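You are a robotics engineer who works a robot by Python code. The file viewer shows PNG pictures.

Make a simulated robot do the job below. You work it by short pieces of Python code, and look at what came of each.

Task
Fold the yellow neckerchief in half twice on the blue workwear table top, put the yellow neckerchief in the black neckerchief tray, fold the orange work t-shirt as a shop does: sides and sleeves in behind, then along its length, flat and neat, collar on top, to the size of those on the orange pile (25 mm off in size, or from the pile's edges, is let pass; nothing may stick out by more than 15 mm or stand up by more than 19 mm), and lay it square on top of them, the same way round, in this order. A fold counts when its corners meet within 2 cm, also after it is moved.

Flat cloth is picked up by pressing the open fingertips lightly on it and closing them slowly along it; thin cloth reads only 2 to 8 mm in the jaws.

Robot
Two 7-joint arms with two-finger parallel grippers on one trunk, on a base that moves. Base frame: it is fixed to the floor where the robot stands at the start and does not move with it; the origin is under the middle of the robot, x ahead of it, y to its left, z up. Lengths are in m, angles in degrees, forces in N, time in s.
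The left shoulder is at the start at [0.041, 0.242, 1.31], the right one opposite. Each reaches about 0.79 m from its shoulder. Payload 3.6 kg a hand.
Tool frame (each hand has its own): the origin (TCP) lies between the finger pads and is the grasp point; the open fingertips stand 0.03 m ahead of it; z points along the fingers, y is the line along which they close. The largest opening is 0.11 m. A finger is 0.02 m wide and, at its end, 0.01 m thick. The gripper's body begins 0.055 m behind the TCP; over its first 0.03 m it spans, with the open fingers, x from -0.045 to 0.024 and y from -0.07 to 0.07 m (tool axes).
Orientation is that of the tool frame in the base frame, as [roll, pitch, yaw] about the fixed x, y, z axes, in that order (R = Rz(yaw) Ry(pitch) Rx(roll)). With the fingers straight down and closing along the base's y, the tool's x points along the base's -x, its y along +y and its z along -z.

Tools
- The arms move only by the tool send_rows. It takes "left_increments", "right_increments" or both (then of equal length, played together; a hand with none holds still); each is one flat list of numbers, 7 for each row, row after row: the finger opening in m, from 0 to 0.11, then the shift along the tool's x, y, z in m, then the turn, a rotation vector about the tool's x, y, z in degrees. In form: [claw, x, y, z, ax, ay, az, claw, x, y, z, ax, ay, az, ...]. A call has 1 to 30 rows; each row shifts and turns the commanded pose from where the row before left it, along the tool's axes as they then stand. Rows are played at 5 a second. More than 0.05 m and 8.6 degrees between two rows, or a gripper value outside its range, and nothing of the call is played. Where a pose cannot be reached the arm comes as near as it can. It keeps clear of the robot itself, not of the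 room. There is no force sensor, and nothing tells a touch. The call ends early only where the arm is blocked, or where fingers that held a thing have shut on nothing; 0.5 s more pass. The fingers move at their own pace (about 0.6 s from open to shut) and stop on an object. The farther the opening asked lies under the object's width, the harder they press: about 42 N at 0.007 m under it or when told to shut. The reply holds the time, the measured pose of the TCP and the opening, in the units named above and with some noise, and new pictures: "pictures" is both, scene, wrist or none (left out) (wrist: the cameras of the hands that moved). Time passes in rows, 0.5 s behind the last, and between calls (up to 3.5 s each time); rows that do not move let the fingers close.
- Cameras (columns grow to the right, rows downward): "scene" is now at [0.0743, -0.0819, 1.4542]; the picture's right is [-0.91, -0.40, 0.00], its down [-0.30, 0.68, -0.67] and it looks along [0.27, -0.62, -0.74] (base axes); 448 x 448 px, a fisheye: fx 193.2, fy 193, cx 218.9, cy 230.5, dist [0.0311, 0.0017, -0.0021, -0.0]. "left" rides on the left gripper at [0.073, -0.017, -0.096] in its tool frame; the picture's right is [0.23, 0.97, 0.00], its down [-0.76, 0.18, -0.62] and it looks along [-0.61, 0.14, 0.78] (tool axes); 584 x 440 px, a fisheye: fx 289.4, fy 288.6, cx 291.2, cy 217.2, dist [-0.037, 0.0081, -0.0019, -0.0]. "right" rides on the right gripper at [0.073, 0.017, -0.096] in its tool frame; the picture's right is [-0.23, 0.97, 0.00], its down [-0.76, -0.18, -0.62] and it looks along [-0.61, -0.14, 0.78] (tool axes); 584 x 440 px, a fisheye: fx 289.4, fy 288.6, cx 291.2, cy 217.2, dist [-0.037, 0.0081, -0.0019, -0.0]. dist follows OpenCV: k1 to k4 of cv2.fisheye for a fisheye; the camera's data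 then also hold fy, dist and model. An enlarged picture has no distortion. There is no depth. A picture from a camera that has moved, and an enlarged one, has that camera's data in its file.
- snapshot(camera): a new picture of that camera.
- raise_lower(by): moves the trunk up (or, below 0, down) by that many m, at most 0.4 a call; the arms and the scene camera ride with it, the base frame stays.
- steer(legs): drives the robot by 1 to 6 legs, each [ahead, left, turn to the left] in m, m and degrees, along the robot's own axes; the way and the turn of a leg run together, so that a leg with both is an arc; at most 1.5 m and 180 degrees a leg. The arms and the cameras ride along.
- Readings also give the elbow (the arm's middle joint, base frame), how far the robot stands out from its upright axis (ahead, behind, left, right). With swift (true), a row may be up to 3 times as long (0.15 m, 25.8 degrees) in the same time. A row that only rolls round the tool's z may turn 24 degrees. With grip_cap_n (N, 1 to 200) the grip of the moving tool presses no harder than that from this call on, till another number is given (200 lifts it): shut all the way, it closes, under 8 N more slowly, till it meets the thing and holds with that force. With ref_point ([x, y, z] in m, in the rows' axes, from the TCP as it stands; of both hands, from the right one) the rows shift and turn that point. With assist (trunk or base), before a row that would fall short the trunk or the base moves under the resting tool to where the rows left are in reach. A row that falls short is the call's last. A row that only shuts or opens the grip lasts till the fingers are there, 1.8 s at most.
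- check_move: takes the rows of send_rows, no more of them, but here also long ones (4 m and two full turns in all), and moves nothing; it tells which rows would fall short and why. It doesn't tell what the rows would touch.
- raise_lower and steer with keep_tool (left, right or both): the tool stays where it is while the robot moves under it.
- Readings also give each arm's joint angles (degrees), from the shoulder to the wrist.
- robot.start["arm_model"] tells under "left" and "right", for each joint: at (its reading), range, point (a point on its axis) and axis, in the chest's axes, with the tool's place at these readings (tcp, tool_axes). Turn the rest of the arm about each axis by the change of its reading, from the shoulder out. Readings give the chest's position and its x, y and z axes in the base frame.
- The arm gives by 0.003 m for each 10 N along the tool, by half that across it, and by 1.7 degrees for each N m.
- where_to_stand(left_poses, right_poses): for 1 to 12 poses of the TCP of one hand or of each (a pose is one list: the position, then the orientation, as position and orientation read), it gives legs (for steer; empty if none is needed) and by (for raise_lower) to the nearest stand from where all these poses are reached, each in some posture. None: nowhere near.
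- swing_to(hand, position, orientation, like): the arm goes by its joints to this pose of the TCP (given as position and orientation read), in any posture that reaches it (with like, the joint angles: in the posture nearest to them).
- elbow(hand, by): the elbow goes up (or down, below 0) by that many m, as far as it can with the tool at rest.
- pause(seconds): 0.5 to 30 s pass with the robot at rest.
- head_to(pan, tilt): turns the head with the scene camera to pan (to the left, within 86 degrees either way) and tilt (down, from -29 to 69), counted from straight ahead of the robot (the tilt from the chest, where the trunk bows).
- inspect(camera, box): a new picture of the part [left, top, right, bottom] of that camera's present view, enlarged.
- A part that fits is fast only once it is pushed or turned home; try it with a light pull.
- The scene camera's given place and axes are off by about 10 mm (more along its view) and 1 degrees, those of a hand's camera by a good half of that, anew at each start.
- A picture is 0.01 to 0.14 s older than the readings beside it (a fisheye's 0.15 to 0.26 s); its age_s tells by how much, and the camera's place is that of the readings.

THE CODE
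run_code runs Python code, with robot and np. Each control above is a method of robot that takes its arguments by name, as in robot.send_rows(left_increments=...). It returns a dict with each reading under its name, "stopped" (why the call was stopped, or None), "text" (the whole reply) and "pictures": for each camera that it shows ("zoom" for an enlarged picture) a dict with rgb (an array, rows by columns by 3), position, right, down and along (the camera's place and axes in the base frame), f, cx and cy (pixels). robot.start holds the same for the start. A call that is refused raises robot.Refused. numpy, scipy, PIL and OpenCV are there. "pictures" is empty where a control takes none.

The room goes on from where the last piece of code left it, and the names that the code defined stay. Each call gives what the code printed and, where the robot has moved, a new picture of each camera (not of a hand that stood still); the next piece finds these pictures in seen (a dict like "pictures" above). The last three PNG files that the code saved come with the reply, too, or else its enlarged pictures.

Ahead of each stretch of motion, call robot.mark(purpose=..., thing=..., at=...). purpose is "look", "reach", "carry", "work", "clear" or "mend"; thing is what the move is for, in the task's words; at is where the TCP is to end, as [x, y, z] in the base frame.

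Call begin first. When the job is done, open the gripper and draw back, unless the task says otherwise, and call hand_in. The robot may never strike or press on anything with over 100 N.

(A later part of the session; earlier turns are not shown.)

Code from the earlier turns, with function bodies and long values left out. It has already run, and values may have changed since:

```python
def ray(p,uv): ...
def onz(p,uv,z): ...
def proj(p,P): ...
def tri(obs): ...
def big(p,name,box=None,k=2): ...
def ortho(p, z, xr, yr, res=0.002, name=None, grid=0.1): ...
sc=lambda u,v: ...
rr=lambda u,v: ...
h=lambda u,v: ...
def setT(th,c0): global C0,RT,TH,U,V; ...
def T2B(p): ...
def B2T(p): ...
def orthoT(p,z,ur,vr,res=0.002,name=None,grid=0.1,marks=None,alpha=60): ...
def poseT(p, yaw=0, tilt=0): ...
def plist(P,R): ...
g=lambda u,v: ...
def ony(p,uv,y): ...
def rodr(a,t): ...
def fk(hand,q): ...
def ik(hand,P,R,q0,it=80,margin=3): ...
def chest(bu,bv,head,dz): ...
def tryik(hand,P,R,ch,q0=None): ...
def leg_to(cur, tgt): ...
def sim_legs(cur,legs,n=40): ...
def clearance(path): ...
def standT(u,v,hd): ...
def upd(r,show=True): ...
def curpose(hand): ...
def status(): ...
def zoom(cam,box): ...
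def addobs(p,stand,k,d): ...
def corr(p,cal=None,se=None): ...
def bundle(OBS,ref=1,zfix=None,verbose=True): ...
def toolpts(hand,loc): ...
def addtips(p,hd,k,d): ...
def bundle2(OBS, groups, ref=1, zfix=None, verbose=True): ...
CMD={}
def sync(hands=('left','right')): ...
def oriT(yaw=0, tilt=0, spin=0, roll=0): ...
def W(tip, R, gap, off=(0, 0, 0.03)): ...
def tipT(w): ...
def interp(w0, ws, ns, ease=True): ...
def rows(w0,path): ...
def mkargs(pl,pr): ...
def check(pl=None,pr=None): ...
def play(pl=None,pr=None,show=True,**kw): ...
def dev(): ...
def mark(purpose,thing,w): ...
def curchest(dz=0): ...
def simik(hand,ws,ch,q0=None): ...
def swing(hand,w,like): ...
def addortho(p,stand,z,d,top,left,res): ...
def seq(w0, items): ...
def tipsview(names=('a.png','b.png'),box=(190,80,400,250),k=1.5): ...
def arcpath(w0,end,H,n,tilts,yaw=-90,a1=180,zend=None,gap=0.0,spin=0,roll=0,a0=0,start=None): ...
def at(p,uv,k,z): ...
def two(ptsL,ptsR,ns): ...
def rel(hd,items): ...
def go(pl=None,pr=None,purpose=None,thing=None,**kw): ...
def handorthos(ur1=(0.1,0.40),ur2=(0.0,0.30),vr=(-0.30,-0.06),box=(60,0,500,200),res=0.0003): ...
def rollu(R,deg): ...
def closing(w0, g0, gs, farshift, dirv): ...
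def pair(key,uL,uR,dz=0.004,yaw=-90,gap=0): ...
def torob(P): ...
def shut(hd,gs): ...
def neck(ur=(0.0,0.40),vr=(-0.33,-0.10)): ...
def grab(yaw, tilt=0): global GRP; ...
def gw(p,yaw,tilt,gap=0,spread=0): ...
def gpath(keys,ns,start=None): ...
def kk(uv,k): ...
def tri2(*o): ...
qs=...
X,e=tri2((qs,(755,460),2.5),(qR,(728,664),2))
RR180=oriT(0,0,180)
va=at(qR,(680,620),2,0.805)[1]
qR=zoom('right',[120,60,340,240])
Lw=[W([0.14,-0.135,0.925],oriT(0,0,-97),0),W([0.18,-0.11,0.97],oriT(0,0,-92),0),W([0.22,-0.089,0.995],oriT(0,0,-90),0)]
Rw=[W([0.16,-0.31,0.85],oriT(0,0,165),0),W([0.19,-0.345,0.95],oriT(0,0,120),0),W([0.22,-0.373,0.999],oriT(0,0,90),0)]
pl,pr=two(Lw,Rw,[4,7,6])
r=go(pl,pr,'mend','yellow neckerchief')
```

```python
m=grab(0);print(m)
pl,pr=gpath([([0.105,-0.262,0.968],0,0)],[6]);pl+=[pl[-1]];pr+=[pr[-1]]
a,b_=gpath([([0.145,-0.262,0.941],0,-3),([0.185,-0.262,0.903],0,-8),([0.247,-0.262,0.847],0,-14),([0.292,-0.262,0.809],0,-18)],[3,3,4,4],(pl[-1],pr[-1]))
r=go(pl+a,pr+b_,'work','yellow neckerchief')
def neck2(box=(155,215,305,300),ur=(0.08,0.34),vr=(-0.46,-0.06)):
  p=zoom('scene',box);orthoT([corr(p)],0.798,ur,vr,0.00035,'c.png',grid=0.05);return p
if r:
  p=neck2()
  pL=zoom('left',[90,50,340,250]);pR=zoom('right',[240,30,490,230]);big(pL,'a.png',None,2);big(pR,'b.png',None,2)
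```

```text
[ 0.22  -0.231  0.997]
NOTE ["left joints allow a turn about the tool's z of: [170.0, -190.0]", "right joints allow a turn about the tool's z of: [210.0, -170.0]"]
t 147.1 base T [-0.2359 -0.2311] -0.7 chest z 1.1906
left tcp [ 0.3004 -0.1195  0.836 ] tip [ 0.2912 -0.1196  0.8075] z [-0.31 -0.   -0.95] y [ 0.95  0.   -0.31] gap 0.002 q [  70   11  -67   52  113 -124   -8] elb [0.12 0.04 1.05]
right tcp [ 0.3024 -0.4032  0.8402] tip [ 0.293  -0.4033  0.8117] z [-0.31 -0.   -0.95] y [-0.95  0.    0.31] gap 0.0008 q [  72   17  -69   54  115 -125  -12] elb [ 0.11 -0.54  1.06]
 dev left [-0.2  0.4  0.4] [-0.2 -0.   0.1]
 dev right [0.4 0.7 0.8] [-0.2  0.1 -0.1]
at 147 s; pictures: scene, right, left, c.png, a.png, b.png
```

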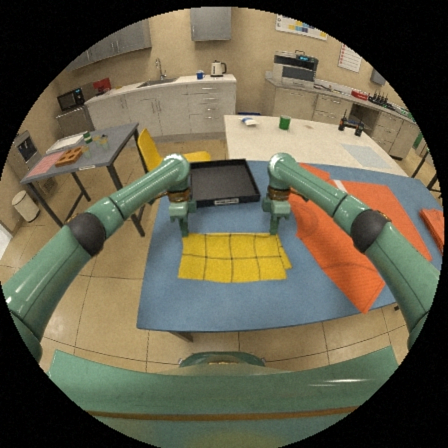

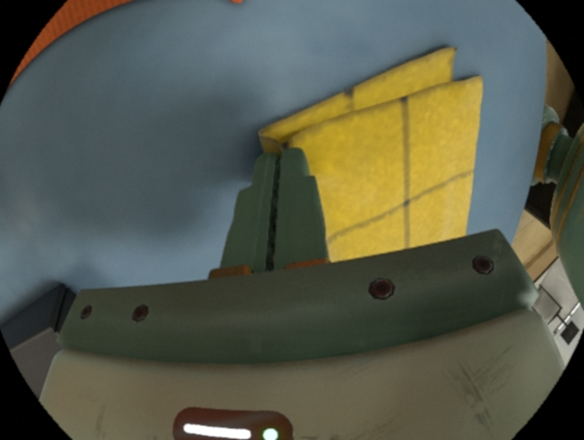

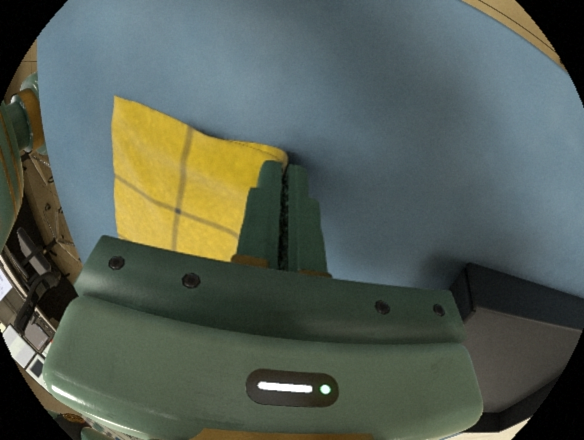

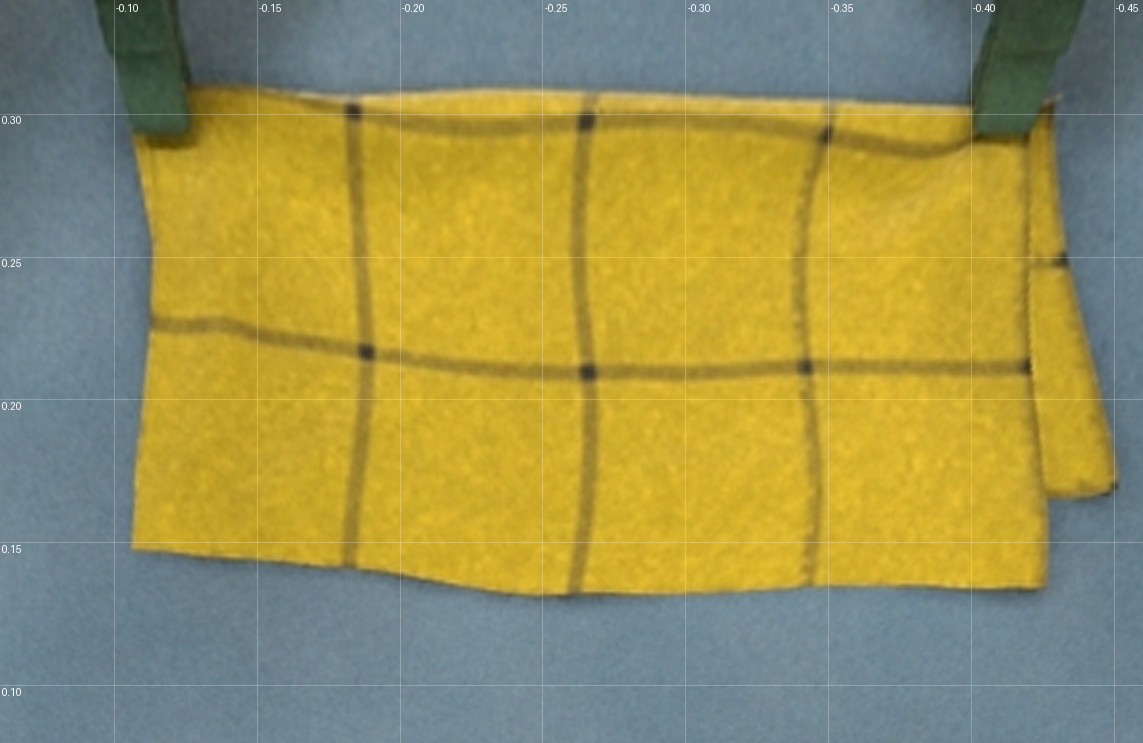

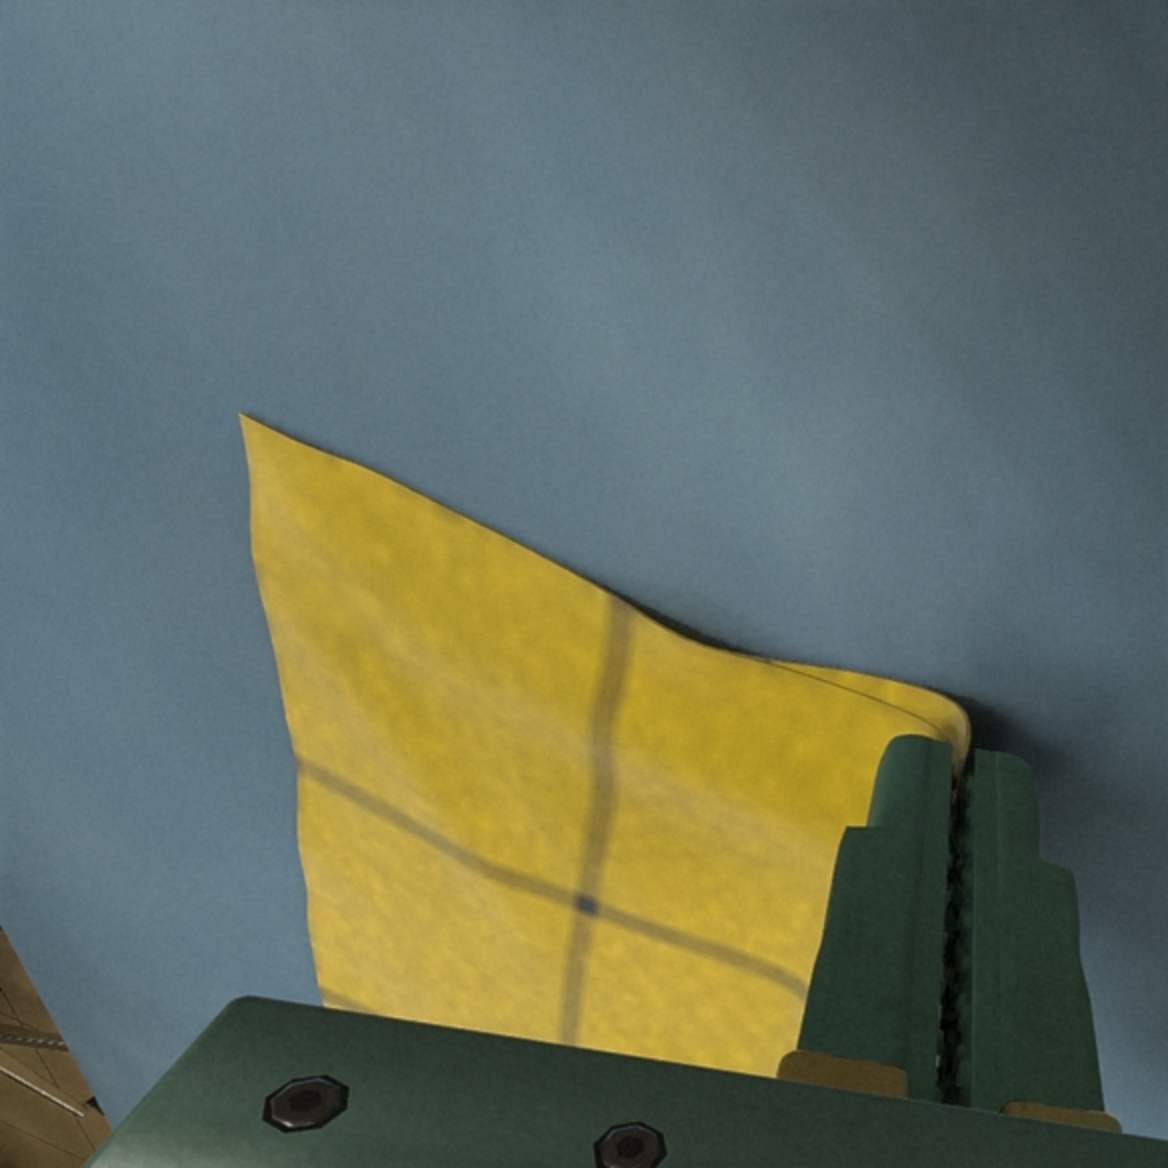

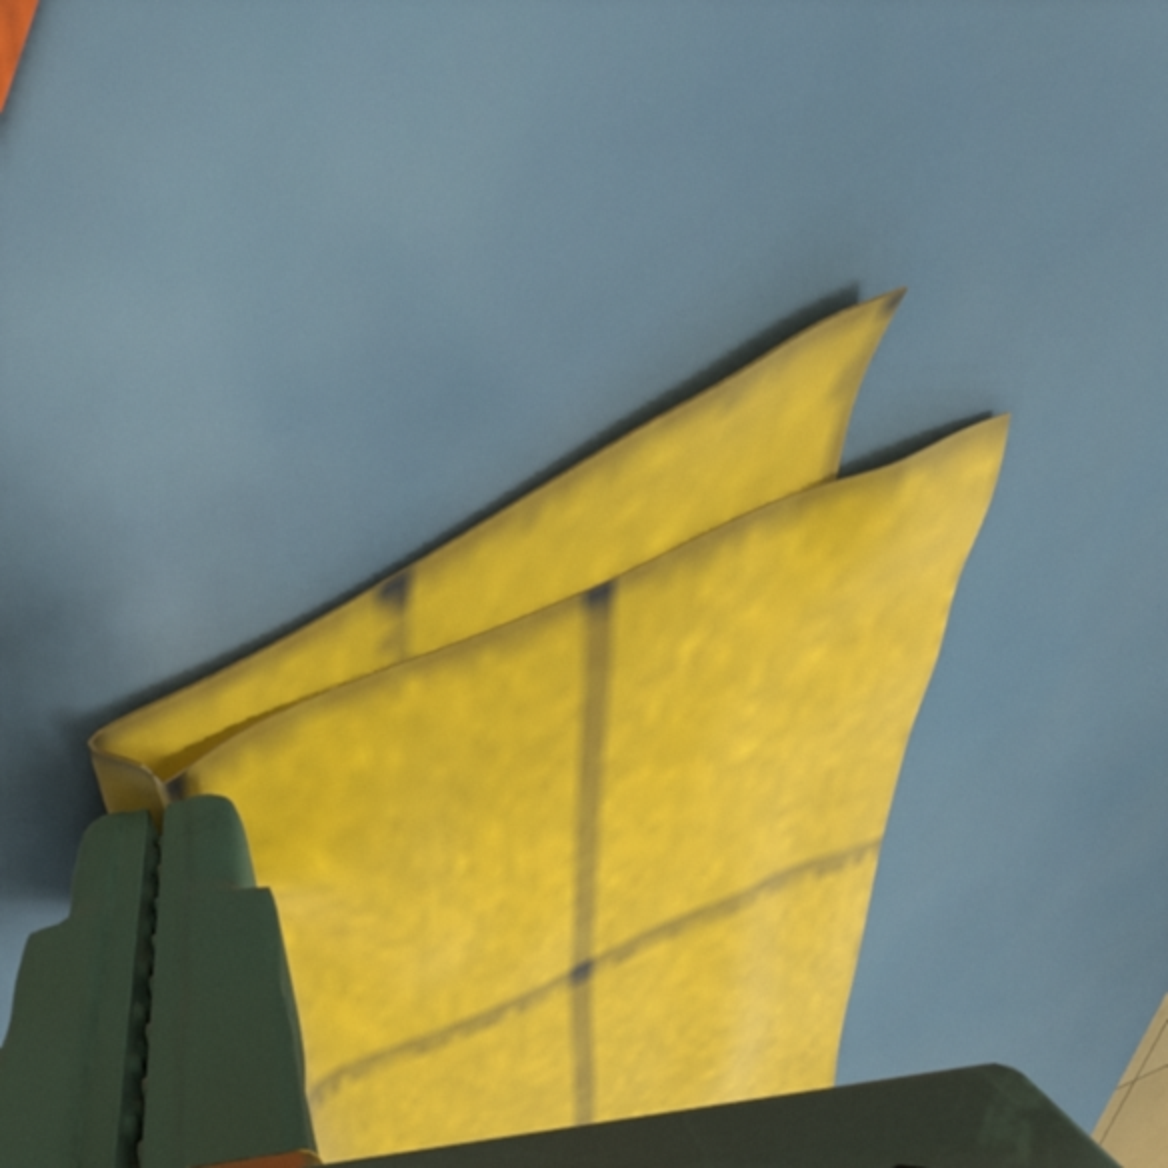

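```python
import inspect as _i
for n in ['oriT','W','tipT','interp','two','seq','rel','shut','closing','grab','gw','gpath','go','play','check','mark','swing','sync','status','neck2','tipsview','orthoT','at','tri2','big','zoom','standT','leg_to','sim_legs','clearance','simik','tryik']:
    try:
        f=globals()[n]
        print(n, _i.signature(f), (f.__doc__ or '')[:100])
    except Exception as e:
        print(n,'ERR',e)
status()
```

```text
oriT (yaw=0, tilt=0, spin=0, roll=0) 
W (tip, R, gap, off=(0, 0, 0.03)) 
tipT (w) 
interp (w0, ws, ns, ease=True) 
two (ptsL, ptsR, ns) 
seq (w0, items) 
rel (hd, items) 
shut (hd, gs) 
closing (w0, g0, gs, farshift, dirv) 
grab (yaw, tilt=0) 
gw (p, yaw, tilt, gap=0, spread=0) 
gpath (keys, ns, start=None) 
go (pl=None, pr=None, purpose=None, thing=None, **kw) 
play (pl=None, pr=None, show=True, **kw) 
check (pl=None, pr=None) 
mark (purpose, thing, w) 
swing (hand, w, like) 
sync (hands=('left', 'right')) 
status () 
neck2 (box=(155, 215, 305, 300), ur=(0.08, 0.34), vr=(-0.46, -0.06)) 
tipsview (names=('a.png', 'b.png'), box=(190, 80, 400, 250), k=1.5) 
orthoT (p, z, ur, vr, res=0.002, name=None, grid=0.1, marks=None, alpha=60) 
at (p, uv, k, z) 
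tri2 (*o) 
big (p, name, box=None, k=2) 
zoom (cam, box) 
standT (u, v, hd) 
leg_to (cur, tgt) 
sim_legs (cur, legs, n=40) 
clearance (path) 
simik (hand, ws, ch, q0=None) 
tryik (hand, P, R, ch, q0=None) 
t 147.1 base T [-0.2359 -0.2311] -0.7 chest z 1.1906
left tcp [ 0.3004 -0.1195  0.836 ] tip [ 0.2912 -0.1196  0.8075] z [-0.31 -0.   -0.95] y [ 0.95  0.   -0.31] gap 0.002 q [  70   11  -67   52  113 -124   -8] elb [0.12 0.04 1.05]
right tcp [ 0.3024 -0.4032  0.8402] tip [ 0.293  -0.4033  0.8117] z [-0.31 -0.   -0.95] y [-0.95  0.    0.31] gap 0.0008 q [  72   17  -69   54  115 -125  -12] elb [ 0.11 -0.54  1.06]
at 147 s; pictures: none, as the robot has not moved
```

```python
ps=robot.snapshot(camera='scene')['pictures']['scene']
pl_=robot.snapshot(camera='left')['pictures']['left']
pr_=robot.snapshot(camera='right')['pictures']['right']
big(ps,'a.png',k=2); big(pl_,'b.png',k=1.5); big(pr_,'c.png',k=1.5)
import dis
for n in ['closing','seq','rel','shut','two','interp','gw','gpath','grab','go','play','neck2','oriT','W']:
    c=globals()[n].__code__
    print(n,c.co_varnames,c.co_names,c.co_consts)
```

```text
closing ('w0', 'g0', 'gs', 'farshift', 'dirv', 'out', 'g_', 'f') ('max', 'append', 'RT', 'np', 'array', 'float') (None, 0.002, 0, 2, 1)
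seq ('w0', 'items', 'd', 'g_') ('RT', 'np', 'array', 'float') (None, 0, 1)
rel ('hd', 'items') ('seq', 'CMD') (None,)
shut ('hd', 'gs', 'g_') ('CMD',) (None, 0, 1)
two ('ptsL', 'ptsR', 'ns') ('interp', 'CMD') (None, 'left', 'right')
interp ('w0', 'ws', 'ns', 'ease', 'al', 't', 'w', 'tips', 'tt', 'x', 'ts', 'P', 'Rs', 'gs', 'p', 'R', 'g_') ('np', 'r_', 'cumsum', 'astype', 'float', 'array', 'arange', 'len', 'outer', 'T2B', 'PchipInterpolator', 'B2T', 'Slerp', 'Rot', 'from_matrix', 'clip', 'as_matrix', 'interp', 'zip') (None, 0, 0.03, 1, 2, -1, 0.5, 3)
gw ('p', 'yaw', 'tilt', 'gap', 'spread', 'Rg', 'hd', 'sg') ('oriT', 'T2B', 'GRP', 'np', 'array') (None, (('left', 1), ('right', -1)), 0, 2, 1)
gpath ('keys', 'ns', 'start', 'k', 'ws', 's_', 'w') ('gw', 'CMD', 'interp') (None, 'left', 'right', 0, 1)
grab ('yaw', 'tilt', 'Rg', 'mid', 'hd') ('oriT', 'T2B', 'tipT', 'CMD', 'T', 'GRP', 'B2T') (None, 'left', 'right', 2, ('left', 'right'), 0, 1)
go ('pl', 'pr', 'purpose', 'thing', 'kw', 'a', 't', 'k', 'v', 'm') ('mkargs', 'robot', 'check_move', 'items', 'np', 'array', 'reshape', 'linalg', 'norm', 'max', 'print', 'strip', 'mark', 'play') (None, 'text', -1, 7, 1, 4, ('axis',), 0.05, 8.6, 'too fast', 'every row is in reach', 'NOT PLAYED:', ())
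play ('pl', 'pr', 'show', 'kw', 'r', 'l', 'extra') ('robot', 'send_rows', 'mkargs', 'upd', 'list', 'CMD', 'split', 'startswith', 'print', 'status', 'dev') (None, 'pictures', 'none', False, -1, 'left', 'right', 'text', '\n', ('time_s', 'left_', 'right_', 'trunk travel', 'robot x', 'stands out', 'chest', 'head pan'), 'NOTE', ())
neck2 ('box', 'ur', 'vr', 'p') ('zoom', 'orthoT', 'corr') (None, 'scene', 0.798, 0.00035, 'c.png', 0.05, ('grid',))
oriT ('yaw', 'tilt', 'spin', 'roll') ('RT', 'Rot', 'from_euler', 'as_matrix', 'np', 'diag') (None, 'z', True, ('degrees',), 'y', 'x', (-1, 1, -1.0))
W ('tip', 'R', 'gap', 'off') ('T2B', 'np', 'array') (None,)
at 147 s; pictures: a.png, b.png, c.png
```

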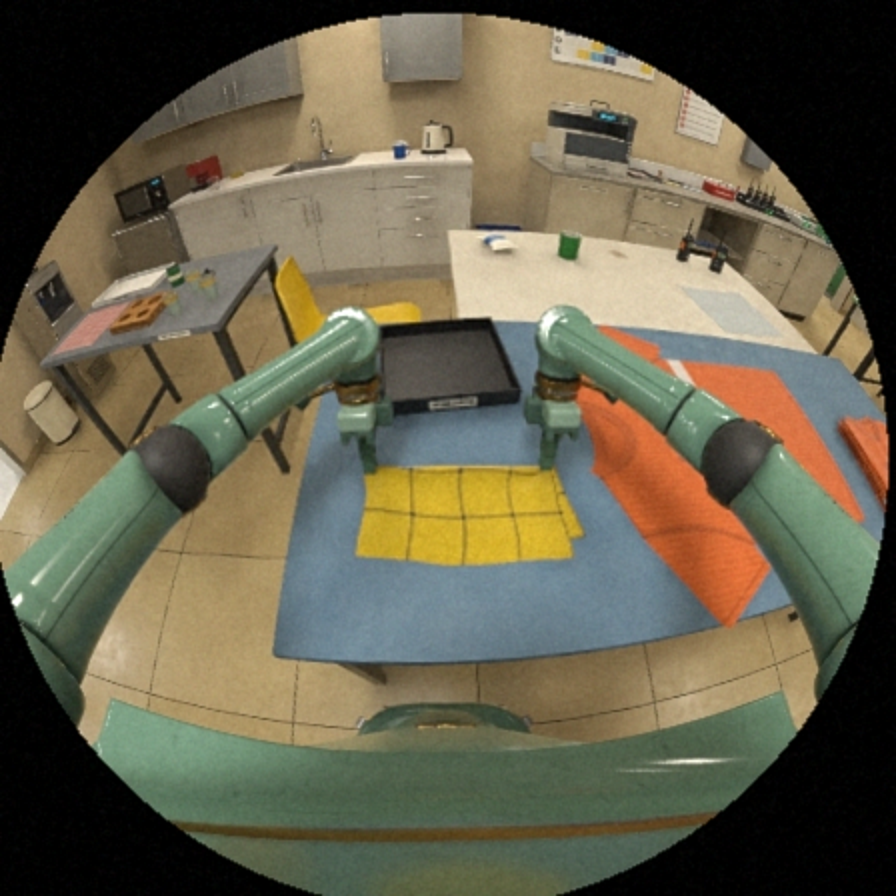

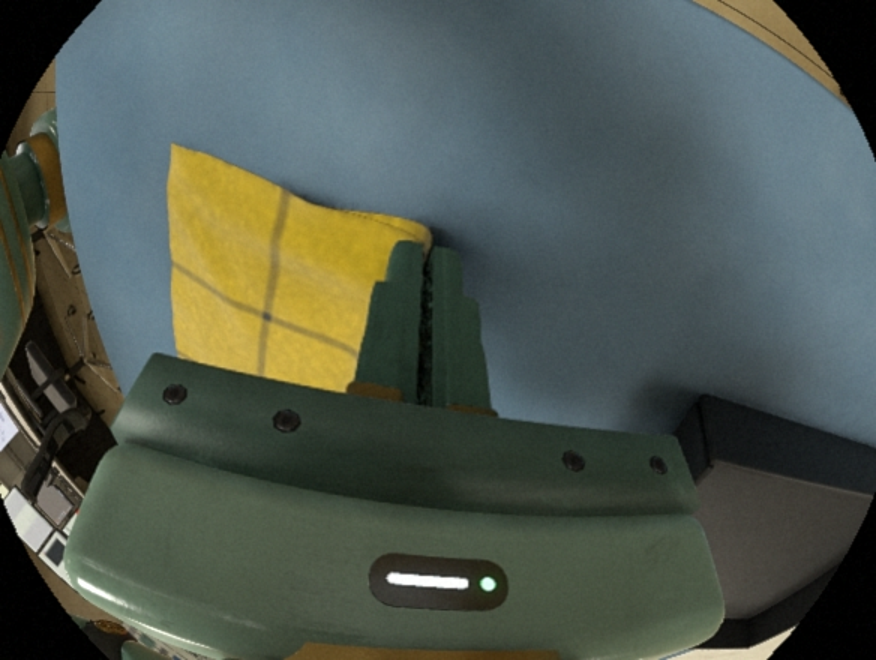

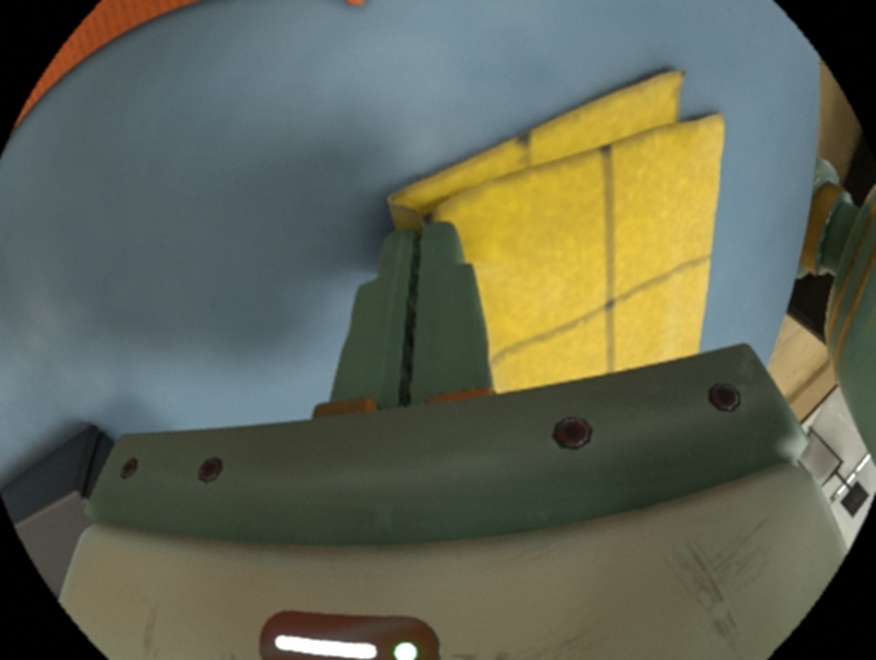

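```python
L=[W((0.291,-0.120,0.806),oriT(0,-16,-90),0.014), W((0.291,-0.122,0.822),oriT(0,0,-90),0.03)]
R_=[W((0.293,-0.403,0.810),oriT(0,-16,90),0.014), W((0.283,-0.410,0.826),oriT(0,0,90),0.05)]
pl,pr=two(L,R_,[2,4])
r=go(pl,pr,'mend','yellow neckerchief')
neck2()
tipsview()
```

```text
NOTE ["left joints allow a turn about the tool's z of: [170.0, -170.0]", "right joints allow a turn about the tool's z of: [180.0, -170.0]"]
t 148.8 base T [-0.2359 -0.2311] -0.7 chest z 1.1905
left tcp [ 0.2916 -0.1221  0.8528] tip [ 0.2917 -0.122   0.8228] z [ 0.  0. -1.] y [ 1. -0.  0.] gap 0.03 q [  67   21  -68   81   97 -115    2] elb [0.1  0.1  1.04]
right tcp [ 0.2836 -0.4101  0.8559] tip [ 0.2837 -0.4099  0.8259] z [ 0.    0.01 -1.  ] y [-1.  0. -0.] gap 0.0498 q [  66   31  -67   86   99 -113   -4] elb [ 0.07 -0.61  1.05]
 dev left [0.7 0.  0.8] [ 0.2 -0.2 -0.1]
 dev right [ 0.7  0.1 -0.1] [ 0.3 -0.1 -0. ]
at 149 s; pictures: scene, right, left, c.png, a.png, b.png
```

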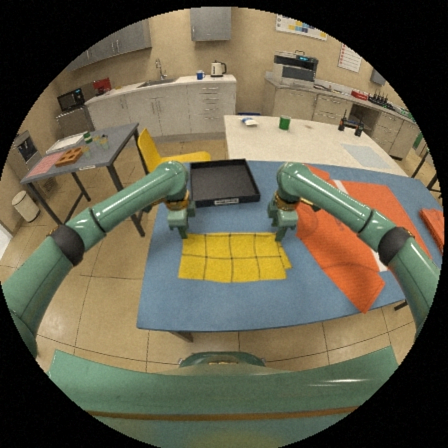

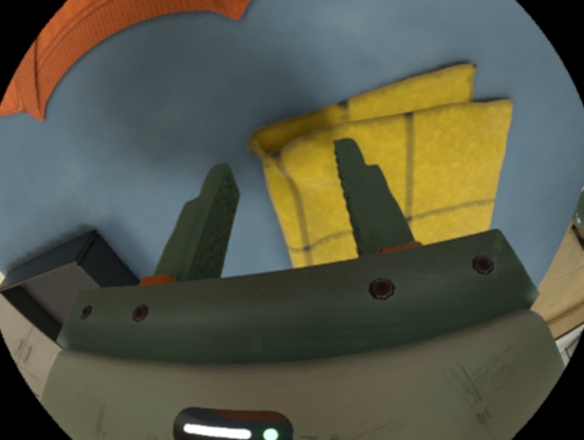

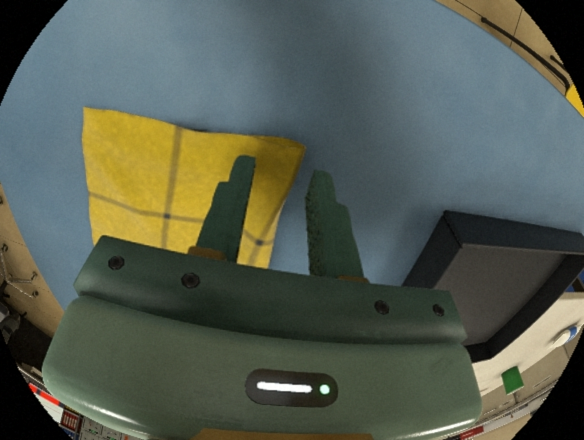

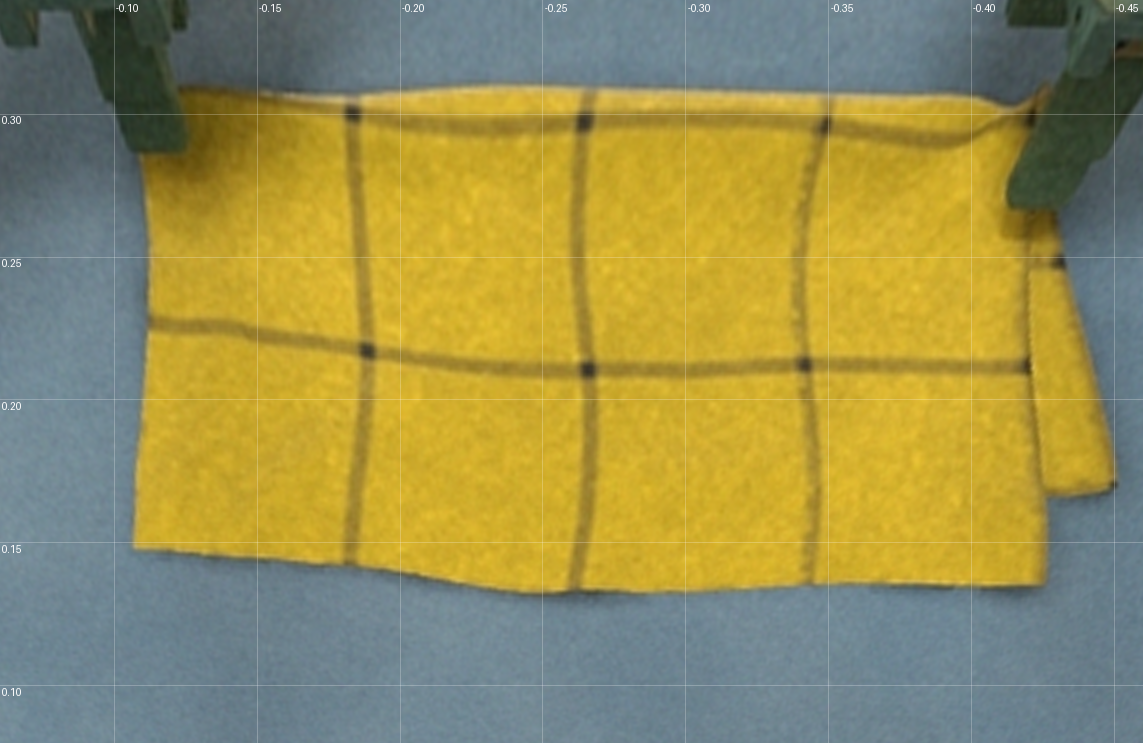

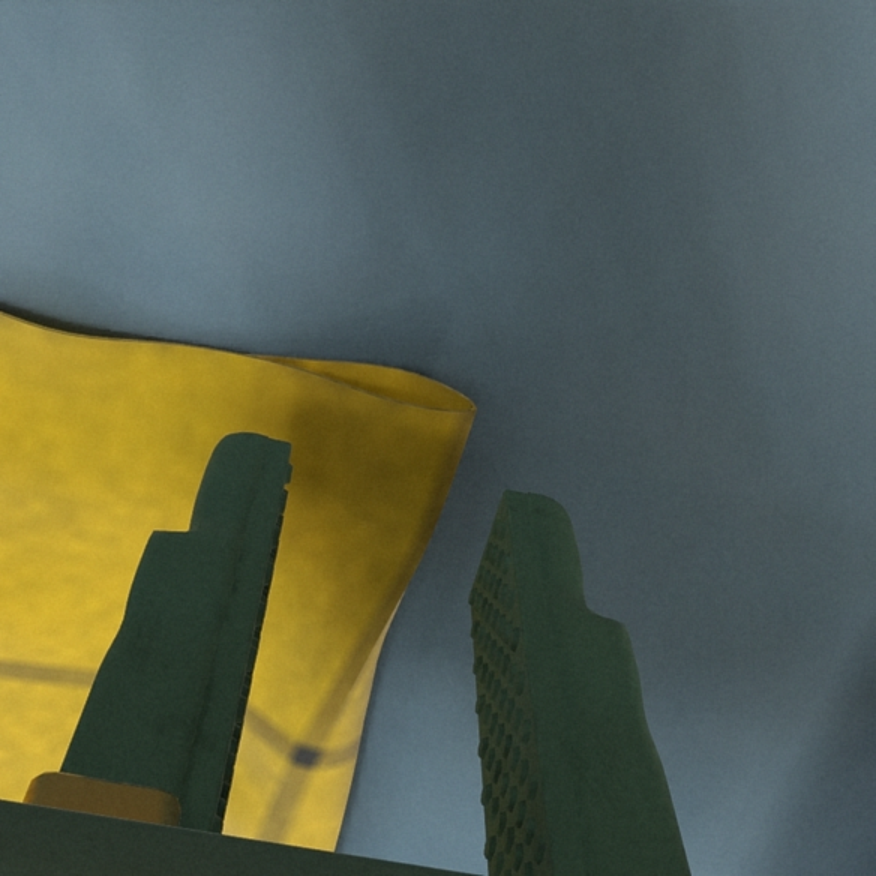

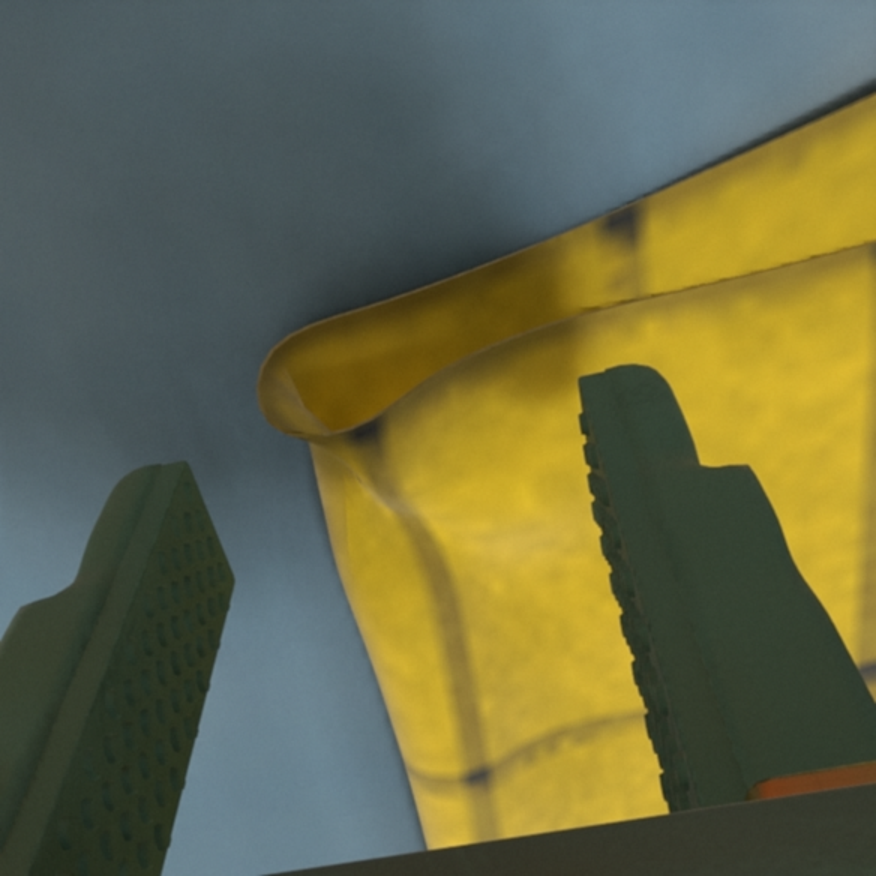

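```python
zl=zoom('left',(190,80,400,250)); zr=zoom('right',(190,80,400,250))
print(zl['rgb'].shape)
for z_ in (0.80,0.805,0.81):
    print(z_,'L apex',at(zl,(475,408),1.5,z_).round(4),'L apex in',at(zl,(430,540),1.5,z_).round(4),'L dot',at(zl,(304,756),1.5,z_).round(4))
    print('   R apex',at(zr,(258,395),1.5,z_).round(4),'R mark',at(zr,(367,433),1.5,z_).round(4),'R apex in',at(zr,(335,560),1.5,z_).round(4),'R dot',at(zr,(478,776),1.5,z_).round(4),'R bottom mark',at(zr,(625,210),1.5,z_).round(4))
```

```text
(584, 584, 3)
0.8 L apex [ 0.3033 -0.1115  0.8   ] L apex in [ 0.3023 -0.1374  0.8   ] L dot [ 0.2896 -0.1945  0.8   ]
   R apex [ 0.3023 -0.4166  0.8   ] R mark [ 0.2879 -0.4071  0.8   ] R apex in [ 0.299  -0.3859  0.8   ] R dot [ 0.2853 -0.3312  0.8   ] R bottom mark [ 0.246  -0.4308  0.8   ]
0.805 L apex [ 0.3025 -0.1094  0.805 ] L apex in [ 0.3015 -0.1344  0.805 ] L dot [ 0.2892 -0.1897  0.805 ]
   R apex [ 0.301  -0.4186  0.805 ] R mark [ 0.2871 -0.4094  0.805 ] R apex in [ 0.2978 -0.389   0.805 ] R dot [ 0.2846 -0.3361  0.805 ] R bottom mark [ 0.2466 -0.4323  0.805 ]
0.81 L apex [ 0.3017 -0.1072  0.81  ] L apex in [ 0.3008 -0.1315  0.81  ] L dot [ 0.2889 -0.1849  0.81  ]
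   R apex [ 0.2996 -0.4206  0.81  ] R mark [ 0.2863 -0.4117  0.81  ] R apex in [ 0.2966 -0.392   0.81  ] R dot [ 0.2838 -0.341   0.81  ] R bottom mark [ 0.2472 -0.4338  0.81  ]
at 149 s; pictures: 277_zoom.png, 278_zoom.png
```

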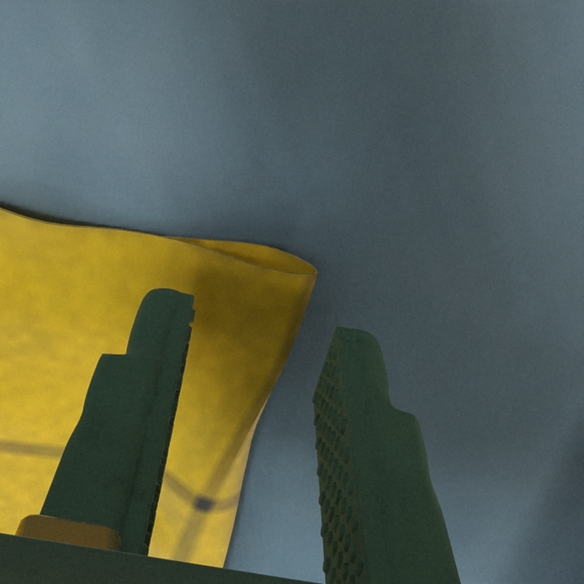

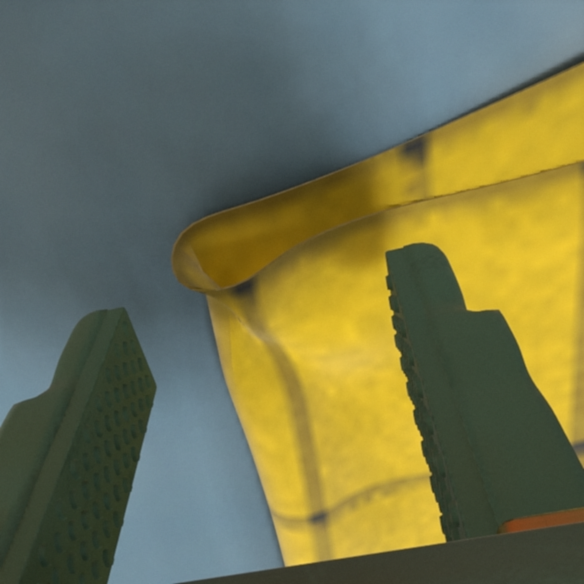

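```python
gL,gR=0.018,0.047
wl=W((0.305-gL/2,-0.124,0.8005),oriT(0,0,-90),gL)
wr=W((0.3025-gR/2,-0.403,0.8037),oriT(0,0,90),gR)
wl0=W((0.305-gL/2,-0.124,0.812),oriT(0,0,-90),gL)
wr0=W((0.3025-gR/2,-0.403,0.816),oriT(0,0,90),gR)
pl,pr=two([wl0,wl],[wr0,wr],[2,2])
gsR=[0.042,0.037,0.032,0.027,0.022,0.017,0.012,0.006,0.0,0.0]
gsL=[0.018,0.018,0.018,0.018,0.018,0.018,0.012,0.006,0.0,0.0]
cl=closing(wl,gL,gsL,0.003,(1,0,0)); cr=closing(wr,gR,gsR,0.003,(1,0,0))
for w in cr: print(tipT(w).round(4),w[2])
for w in cl[-4:]: print(tipT(w).round(4),w[2])
```

```text
[ 0.2812 -0.403   0.8037] 0.042
[ 0.2833 -0.403   0.8037] 0.037
[ 0.2855 -0.403   0.8037] 0.032
[ 0.2877 -0.403   0.8037] 0.027
[ 0.2898 -0.403   0.8037] 0.022
[ 0.292  -0.403   0.8037] 0.017
[ 0.2942 -0.403   0.8037] 0.012
[ 0.2968 -0.403   0.8037] 0.006
[ 0.2985 -0.403   0.8037] 0.0
[ 0.2985 -0.403   0.8037] 0.0
[ 0.2979 -0.124   0.8005] 0.012
[ 0.2997 -0.124   0.8005] 0.006
[ 0.301  -0.124   0.8005] 0.0
[ 0.301  -0.124   0.8005] 0.0
at 149 s; pictures: none, as the robot has not moved
```

```python
r=go(pl+cl,pr+cr,'mend','yellow neckerchief')
neck2()
tipsview()
```

```text
NOTE ["left joints allow a turn about the tool's z of: [170.0, -170.0]", "right joints allow a turn about the tool's z of: [180.0, -160.0]"]
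t 151.8 base T [-0.2359 -0.2311] -0.7 chest z 1.1906
left tcp [ 0.3012 -0.1242  0.832 ] tip [ 0.3012 -0.1241  0.802 ] z [-0.    0.01 -1.  ] y [ 1.  0. -0.] gap 0.0017 q [  65   19  -68   75   94 -111   -3] elb [0.1  0.08 1.03]
right tcp [ 0.2997 -0.4027  0.8343] tip [ 0.2997 -0.4026  0.8043] z [-0.  0. -1.] y [-1. -0.  0.] gap 0.0021 q [  65   26  -67   78   95 -110  -10] elb [ 0.08 -0.59  1.04]
 dev left [ 0.2 -0.1  1.5] [0.3 0.1 0. ]
 dev right [1.2 0.4 0.6] [0.2 0.1 0. ]
at 152 s; pictures: scene, right, left, c.png, a.png, b.png
```

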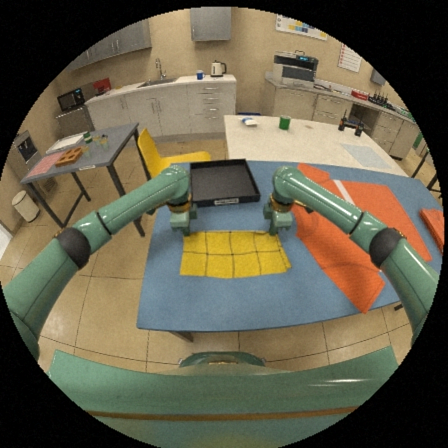

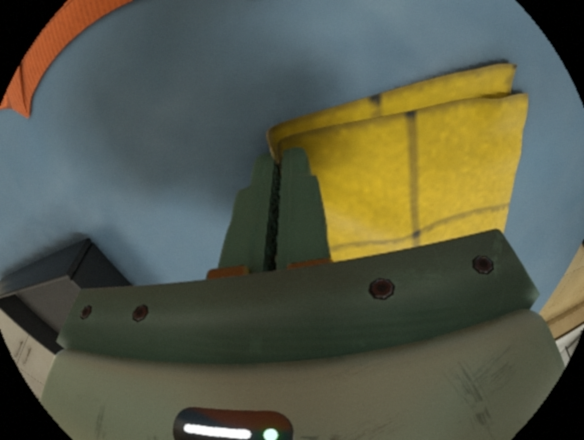

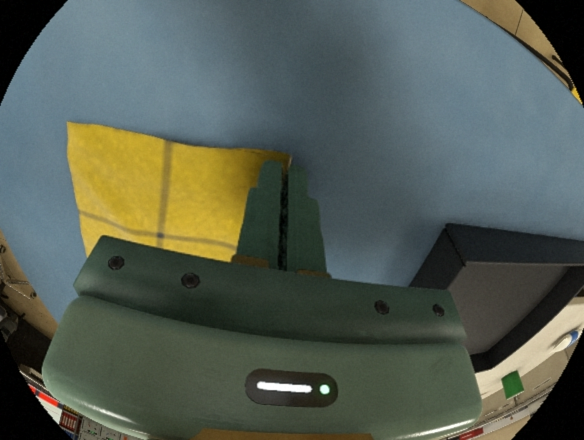

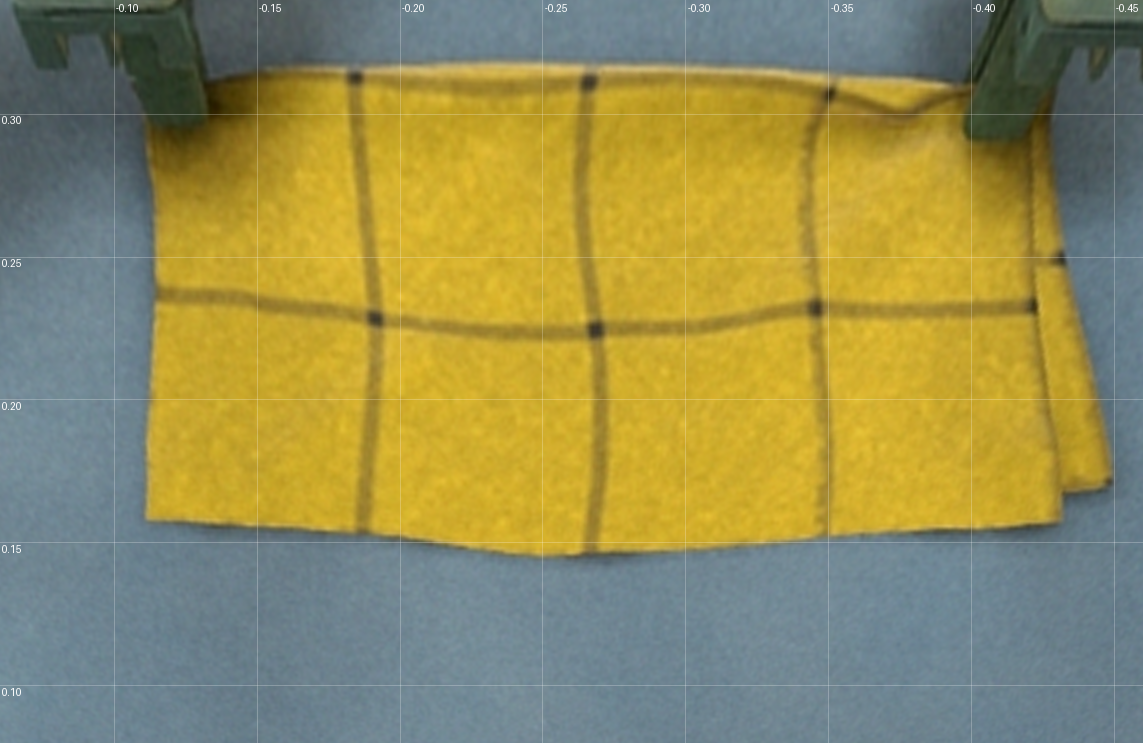

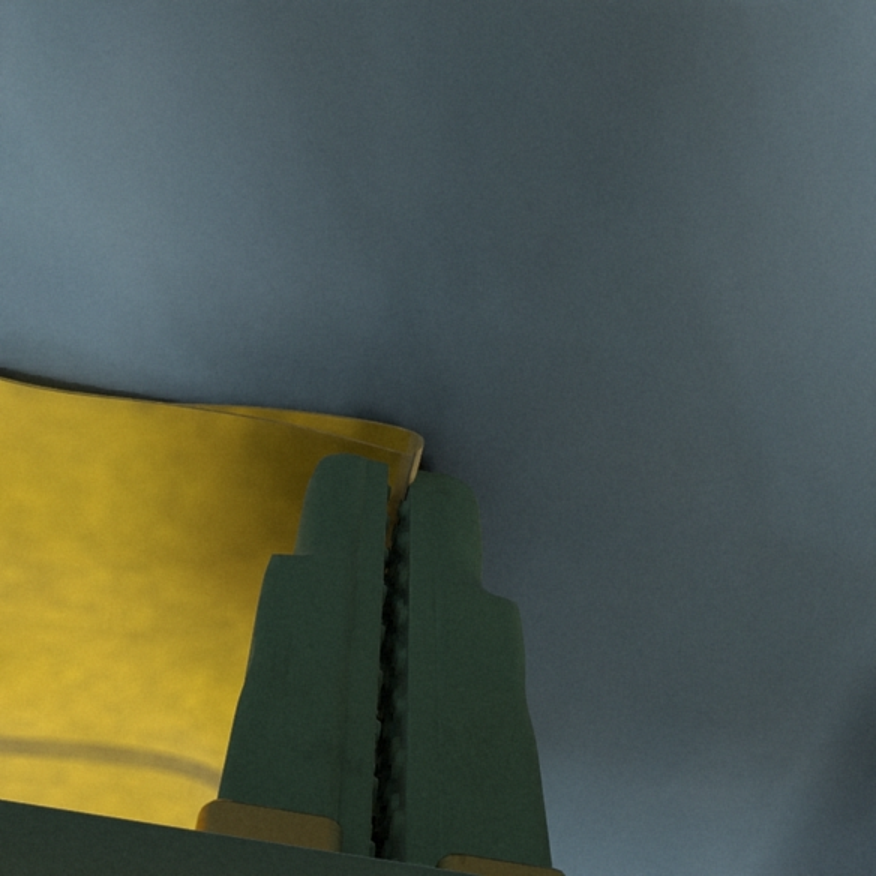

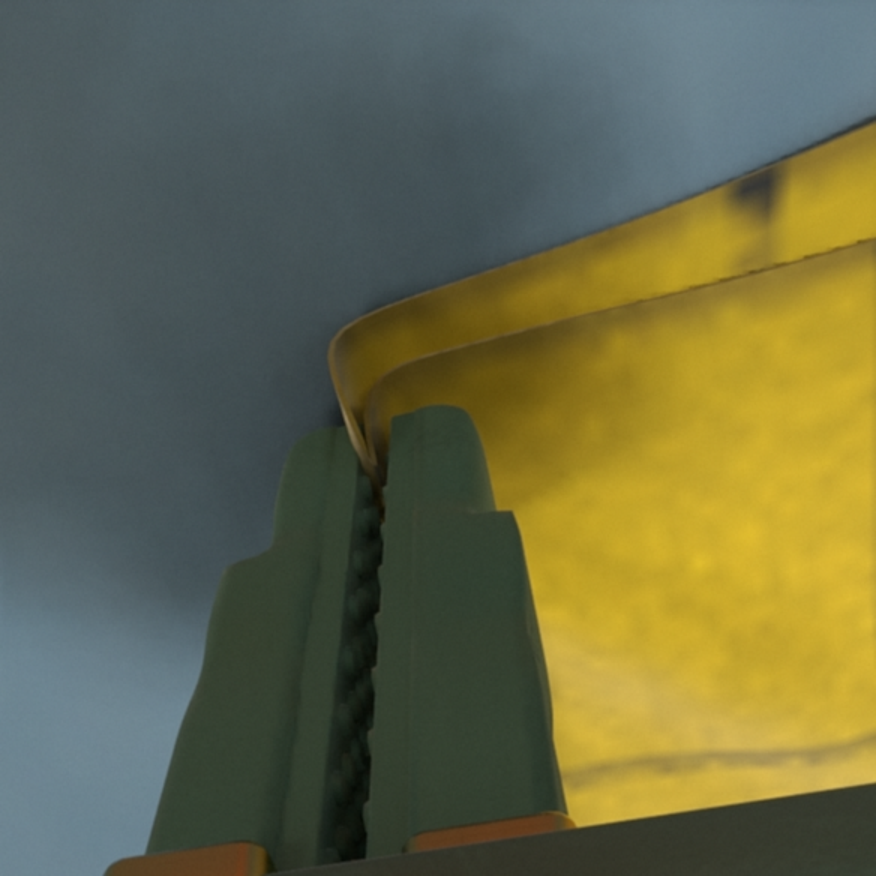

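```python
L=[W((0.285,-0.121,0.86),oriT(0,0,-90),0), W((0.25,-0.118,0.93),oriT(0,0,-90),0), W((0.24,-0.117,0.985),oriT(0,0,-90),0)]
R_=[W((0.285,-0.403,0.864),oriT(0,0,90),0), W((0.25,-0.403,0.934),oriT(0,0,90),0), W((0.24,-0.403,0.989),oriT(0,0,90),0)]
pl,pr=two(L,R_,[3,3,4])
r=go(pl,pr,'mend','yellow neckerchief')
z1=zoom('scene',(150,190,310,320)); big(z1,'a.png',k=2)
```

```text
NOTE ["left joints allow a turn about the tool's z of: [220.0, -190.0]", "right joints allow a turn about the tool's z of: [190.0, -210.0]"]
t 154.2 base T [-0.236 -0.231] -0.7 chest z 1.1903
left tcp [ 0.2396 -0.1169  1.0159] tip [ 0.2397 -0.1168  0.9859] z [ 0.01  0.   -1.  ] y [1.   0.   0.01] gap 0.0017 q [  88   30  -74  102  130 -129   28] elb [0.12 0.14 1.15]
right tcp [ 0.2411 -0.4025  1.0191] tip [ 0.241  -0.4025  0.9891] z [-0.  0. -1.] y [-1.  0.  0.] gap 0.0021 q [  88   38  -73  104  131 -128   20] elb [ 0.09 -0.64  1.15]
 dev left [-0.3  0.2  0.9] [ 0.1 -0.3  0.2]
 dev right [1.  0.5 0.1] [ 0.1  0.1 -0.1]
at 154 s; pictures: scene, right, left, a.png
```

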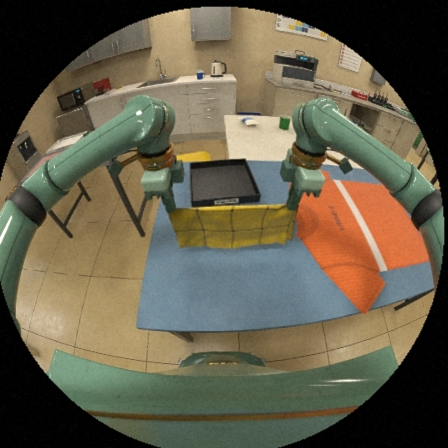

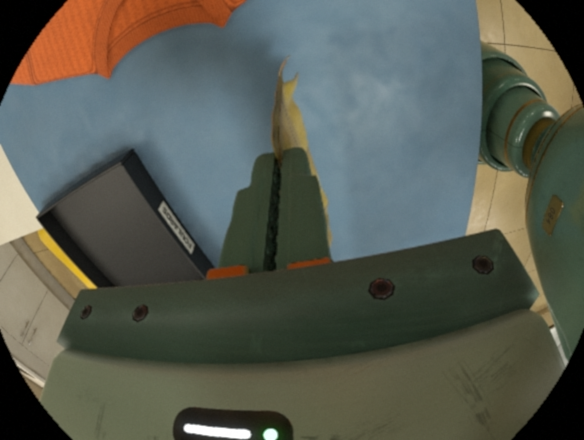

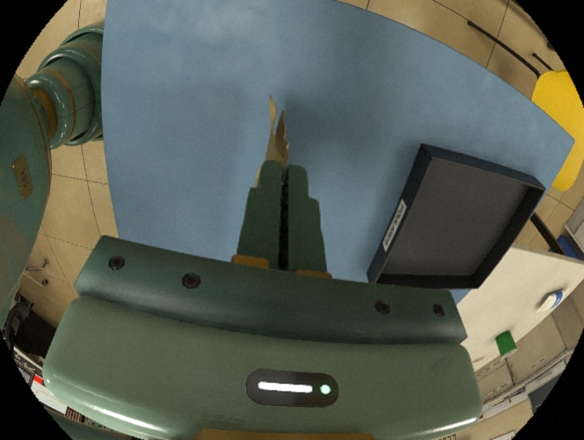

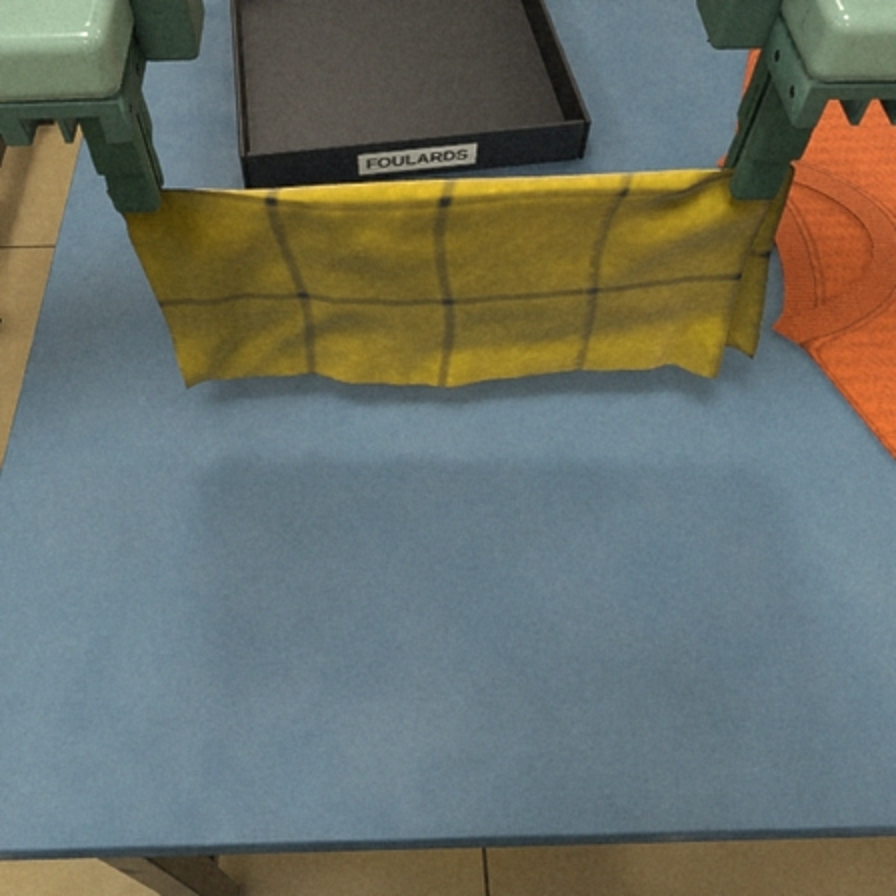

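```python
zl=zoom('left',(220,70,340,190)); zr=zoom('right',(225,45,345,165))
big(zl,'b.png',k=1.5); big(zr,'c.png',k=1.5)
z1=zoom('scene',(160,190,310,270)); big(z1,'a.png',k=2)
```

```text
at 156 s; pictures: b.png, c.png, a.png
```

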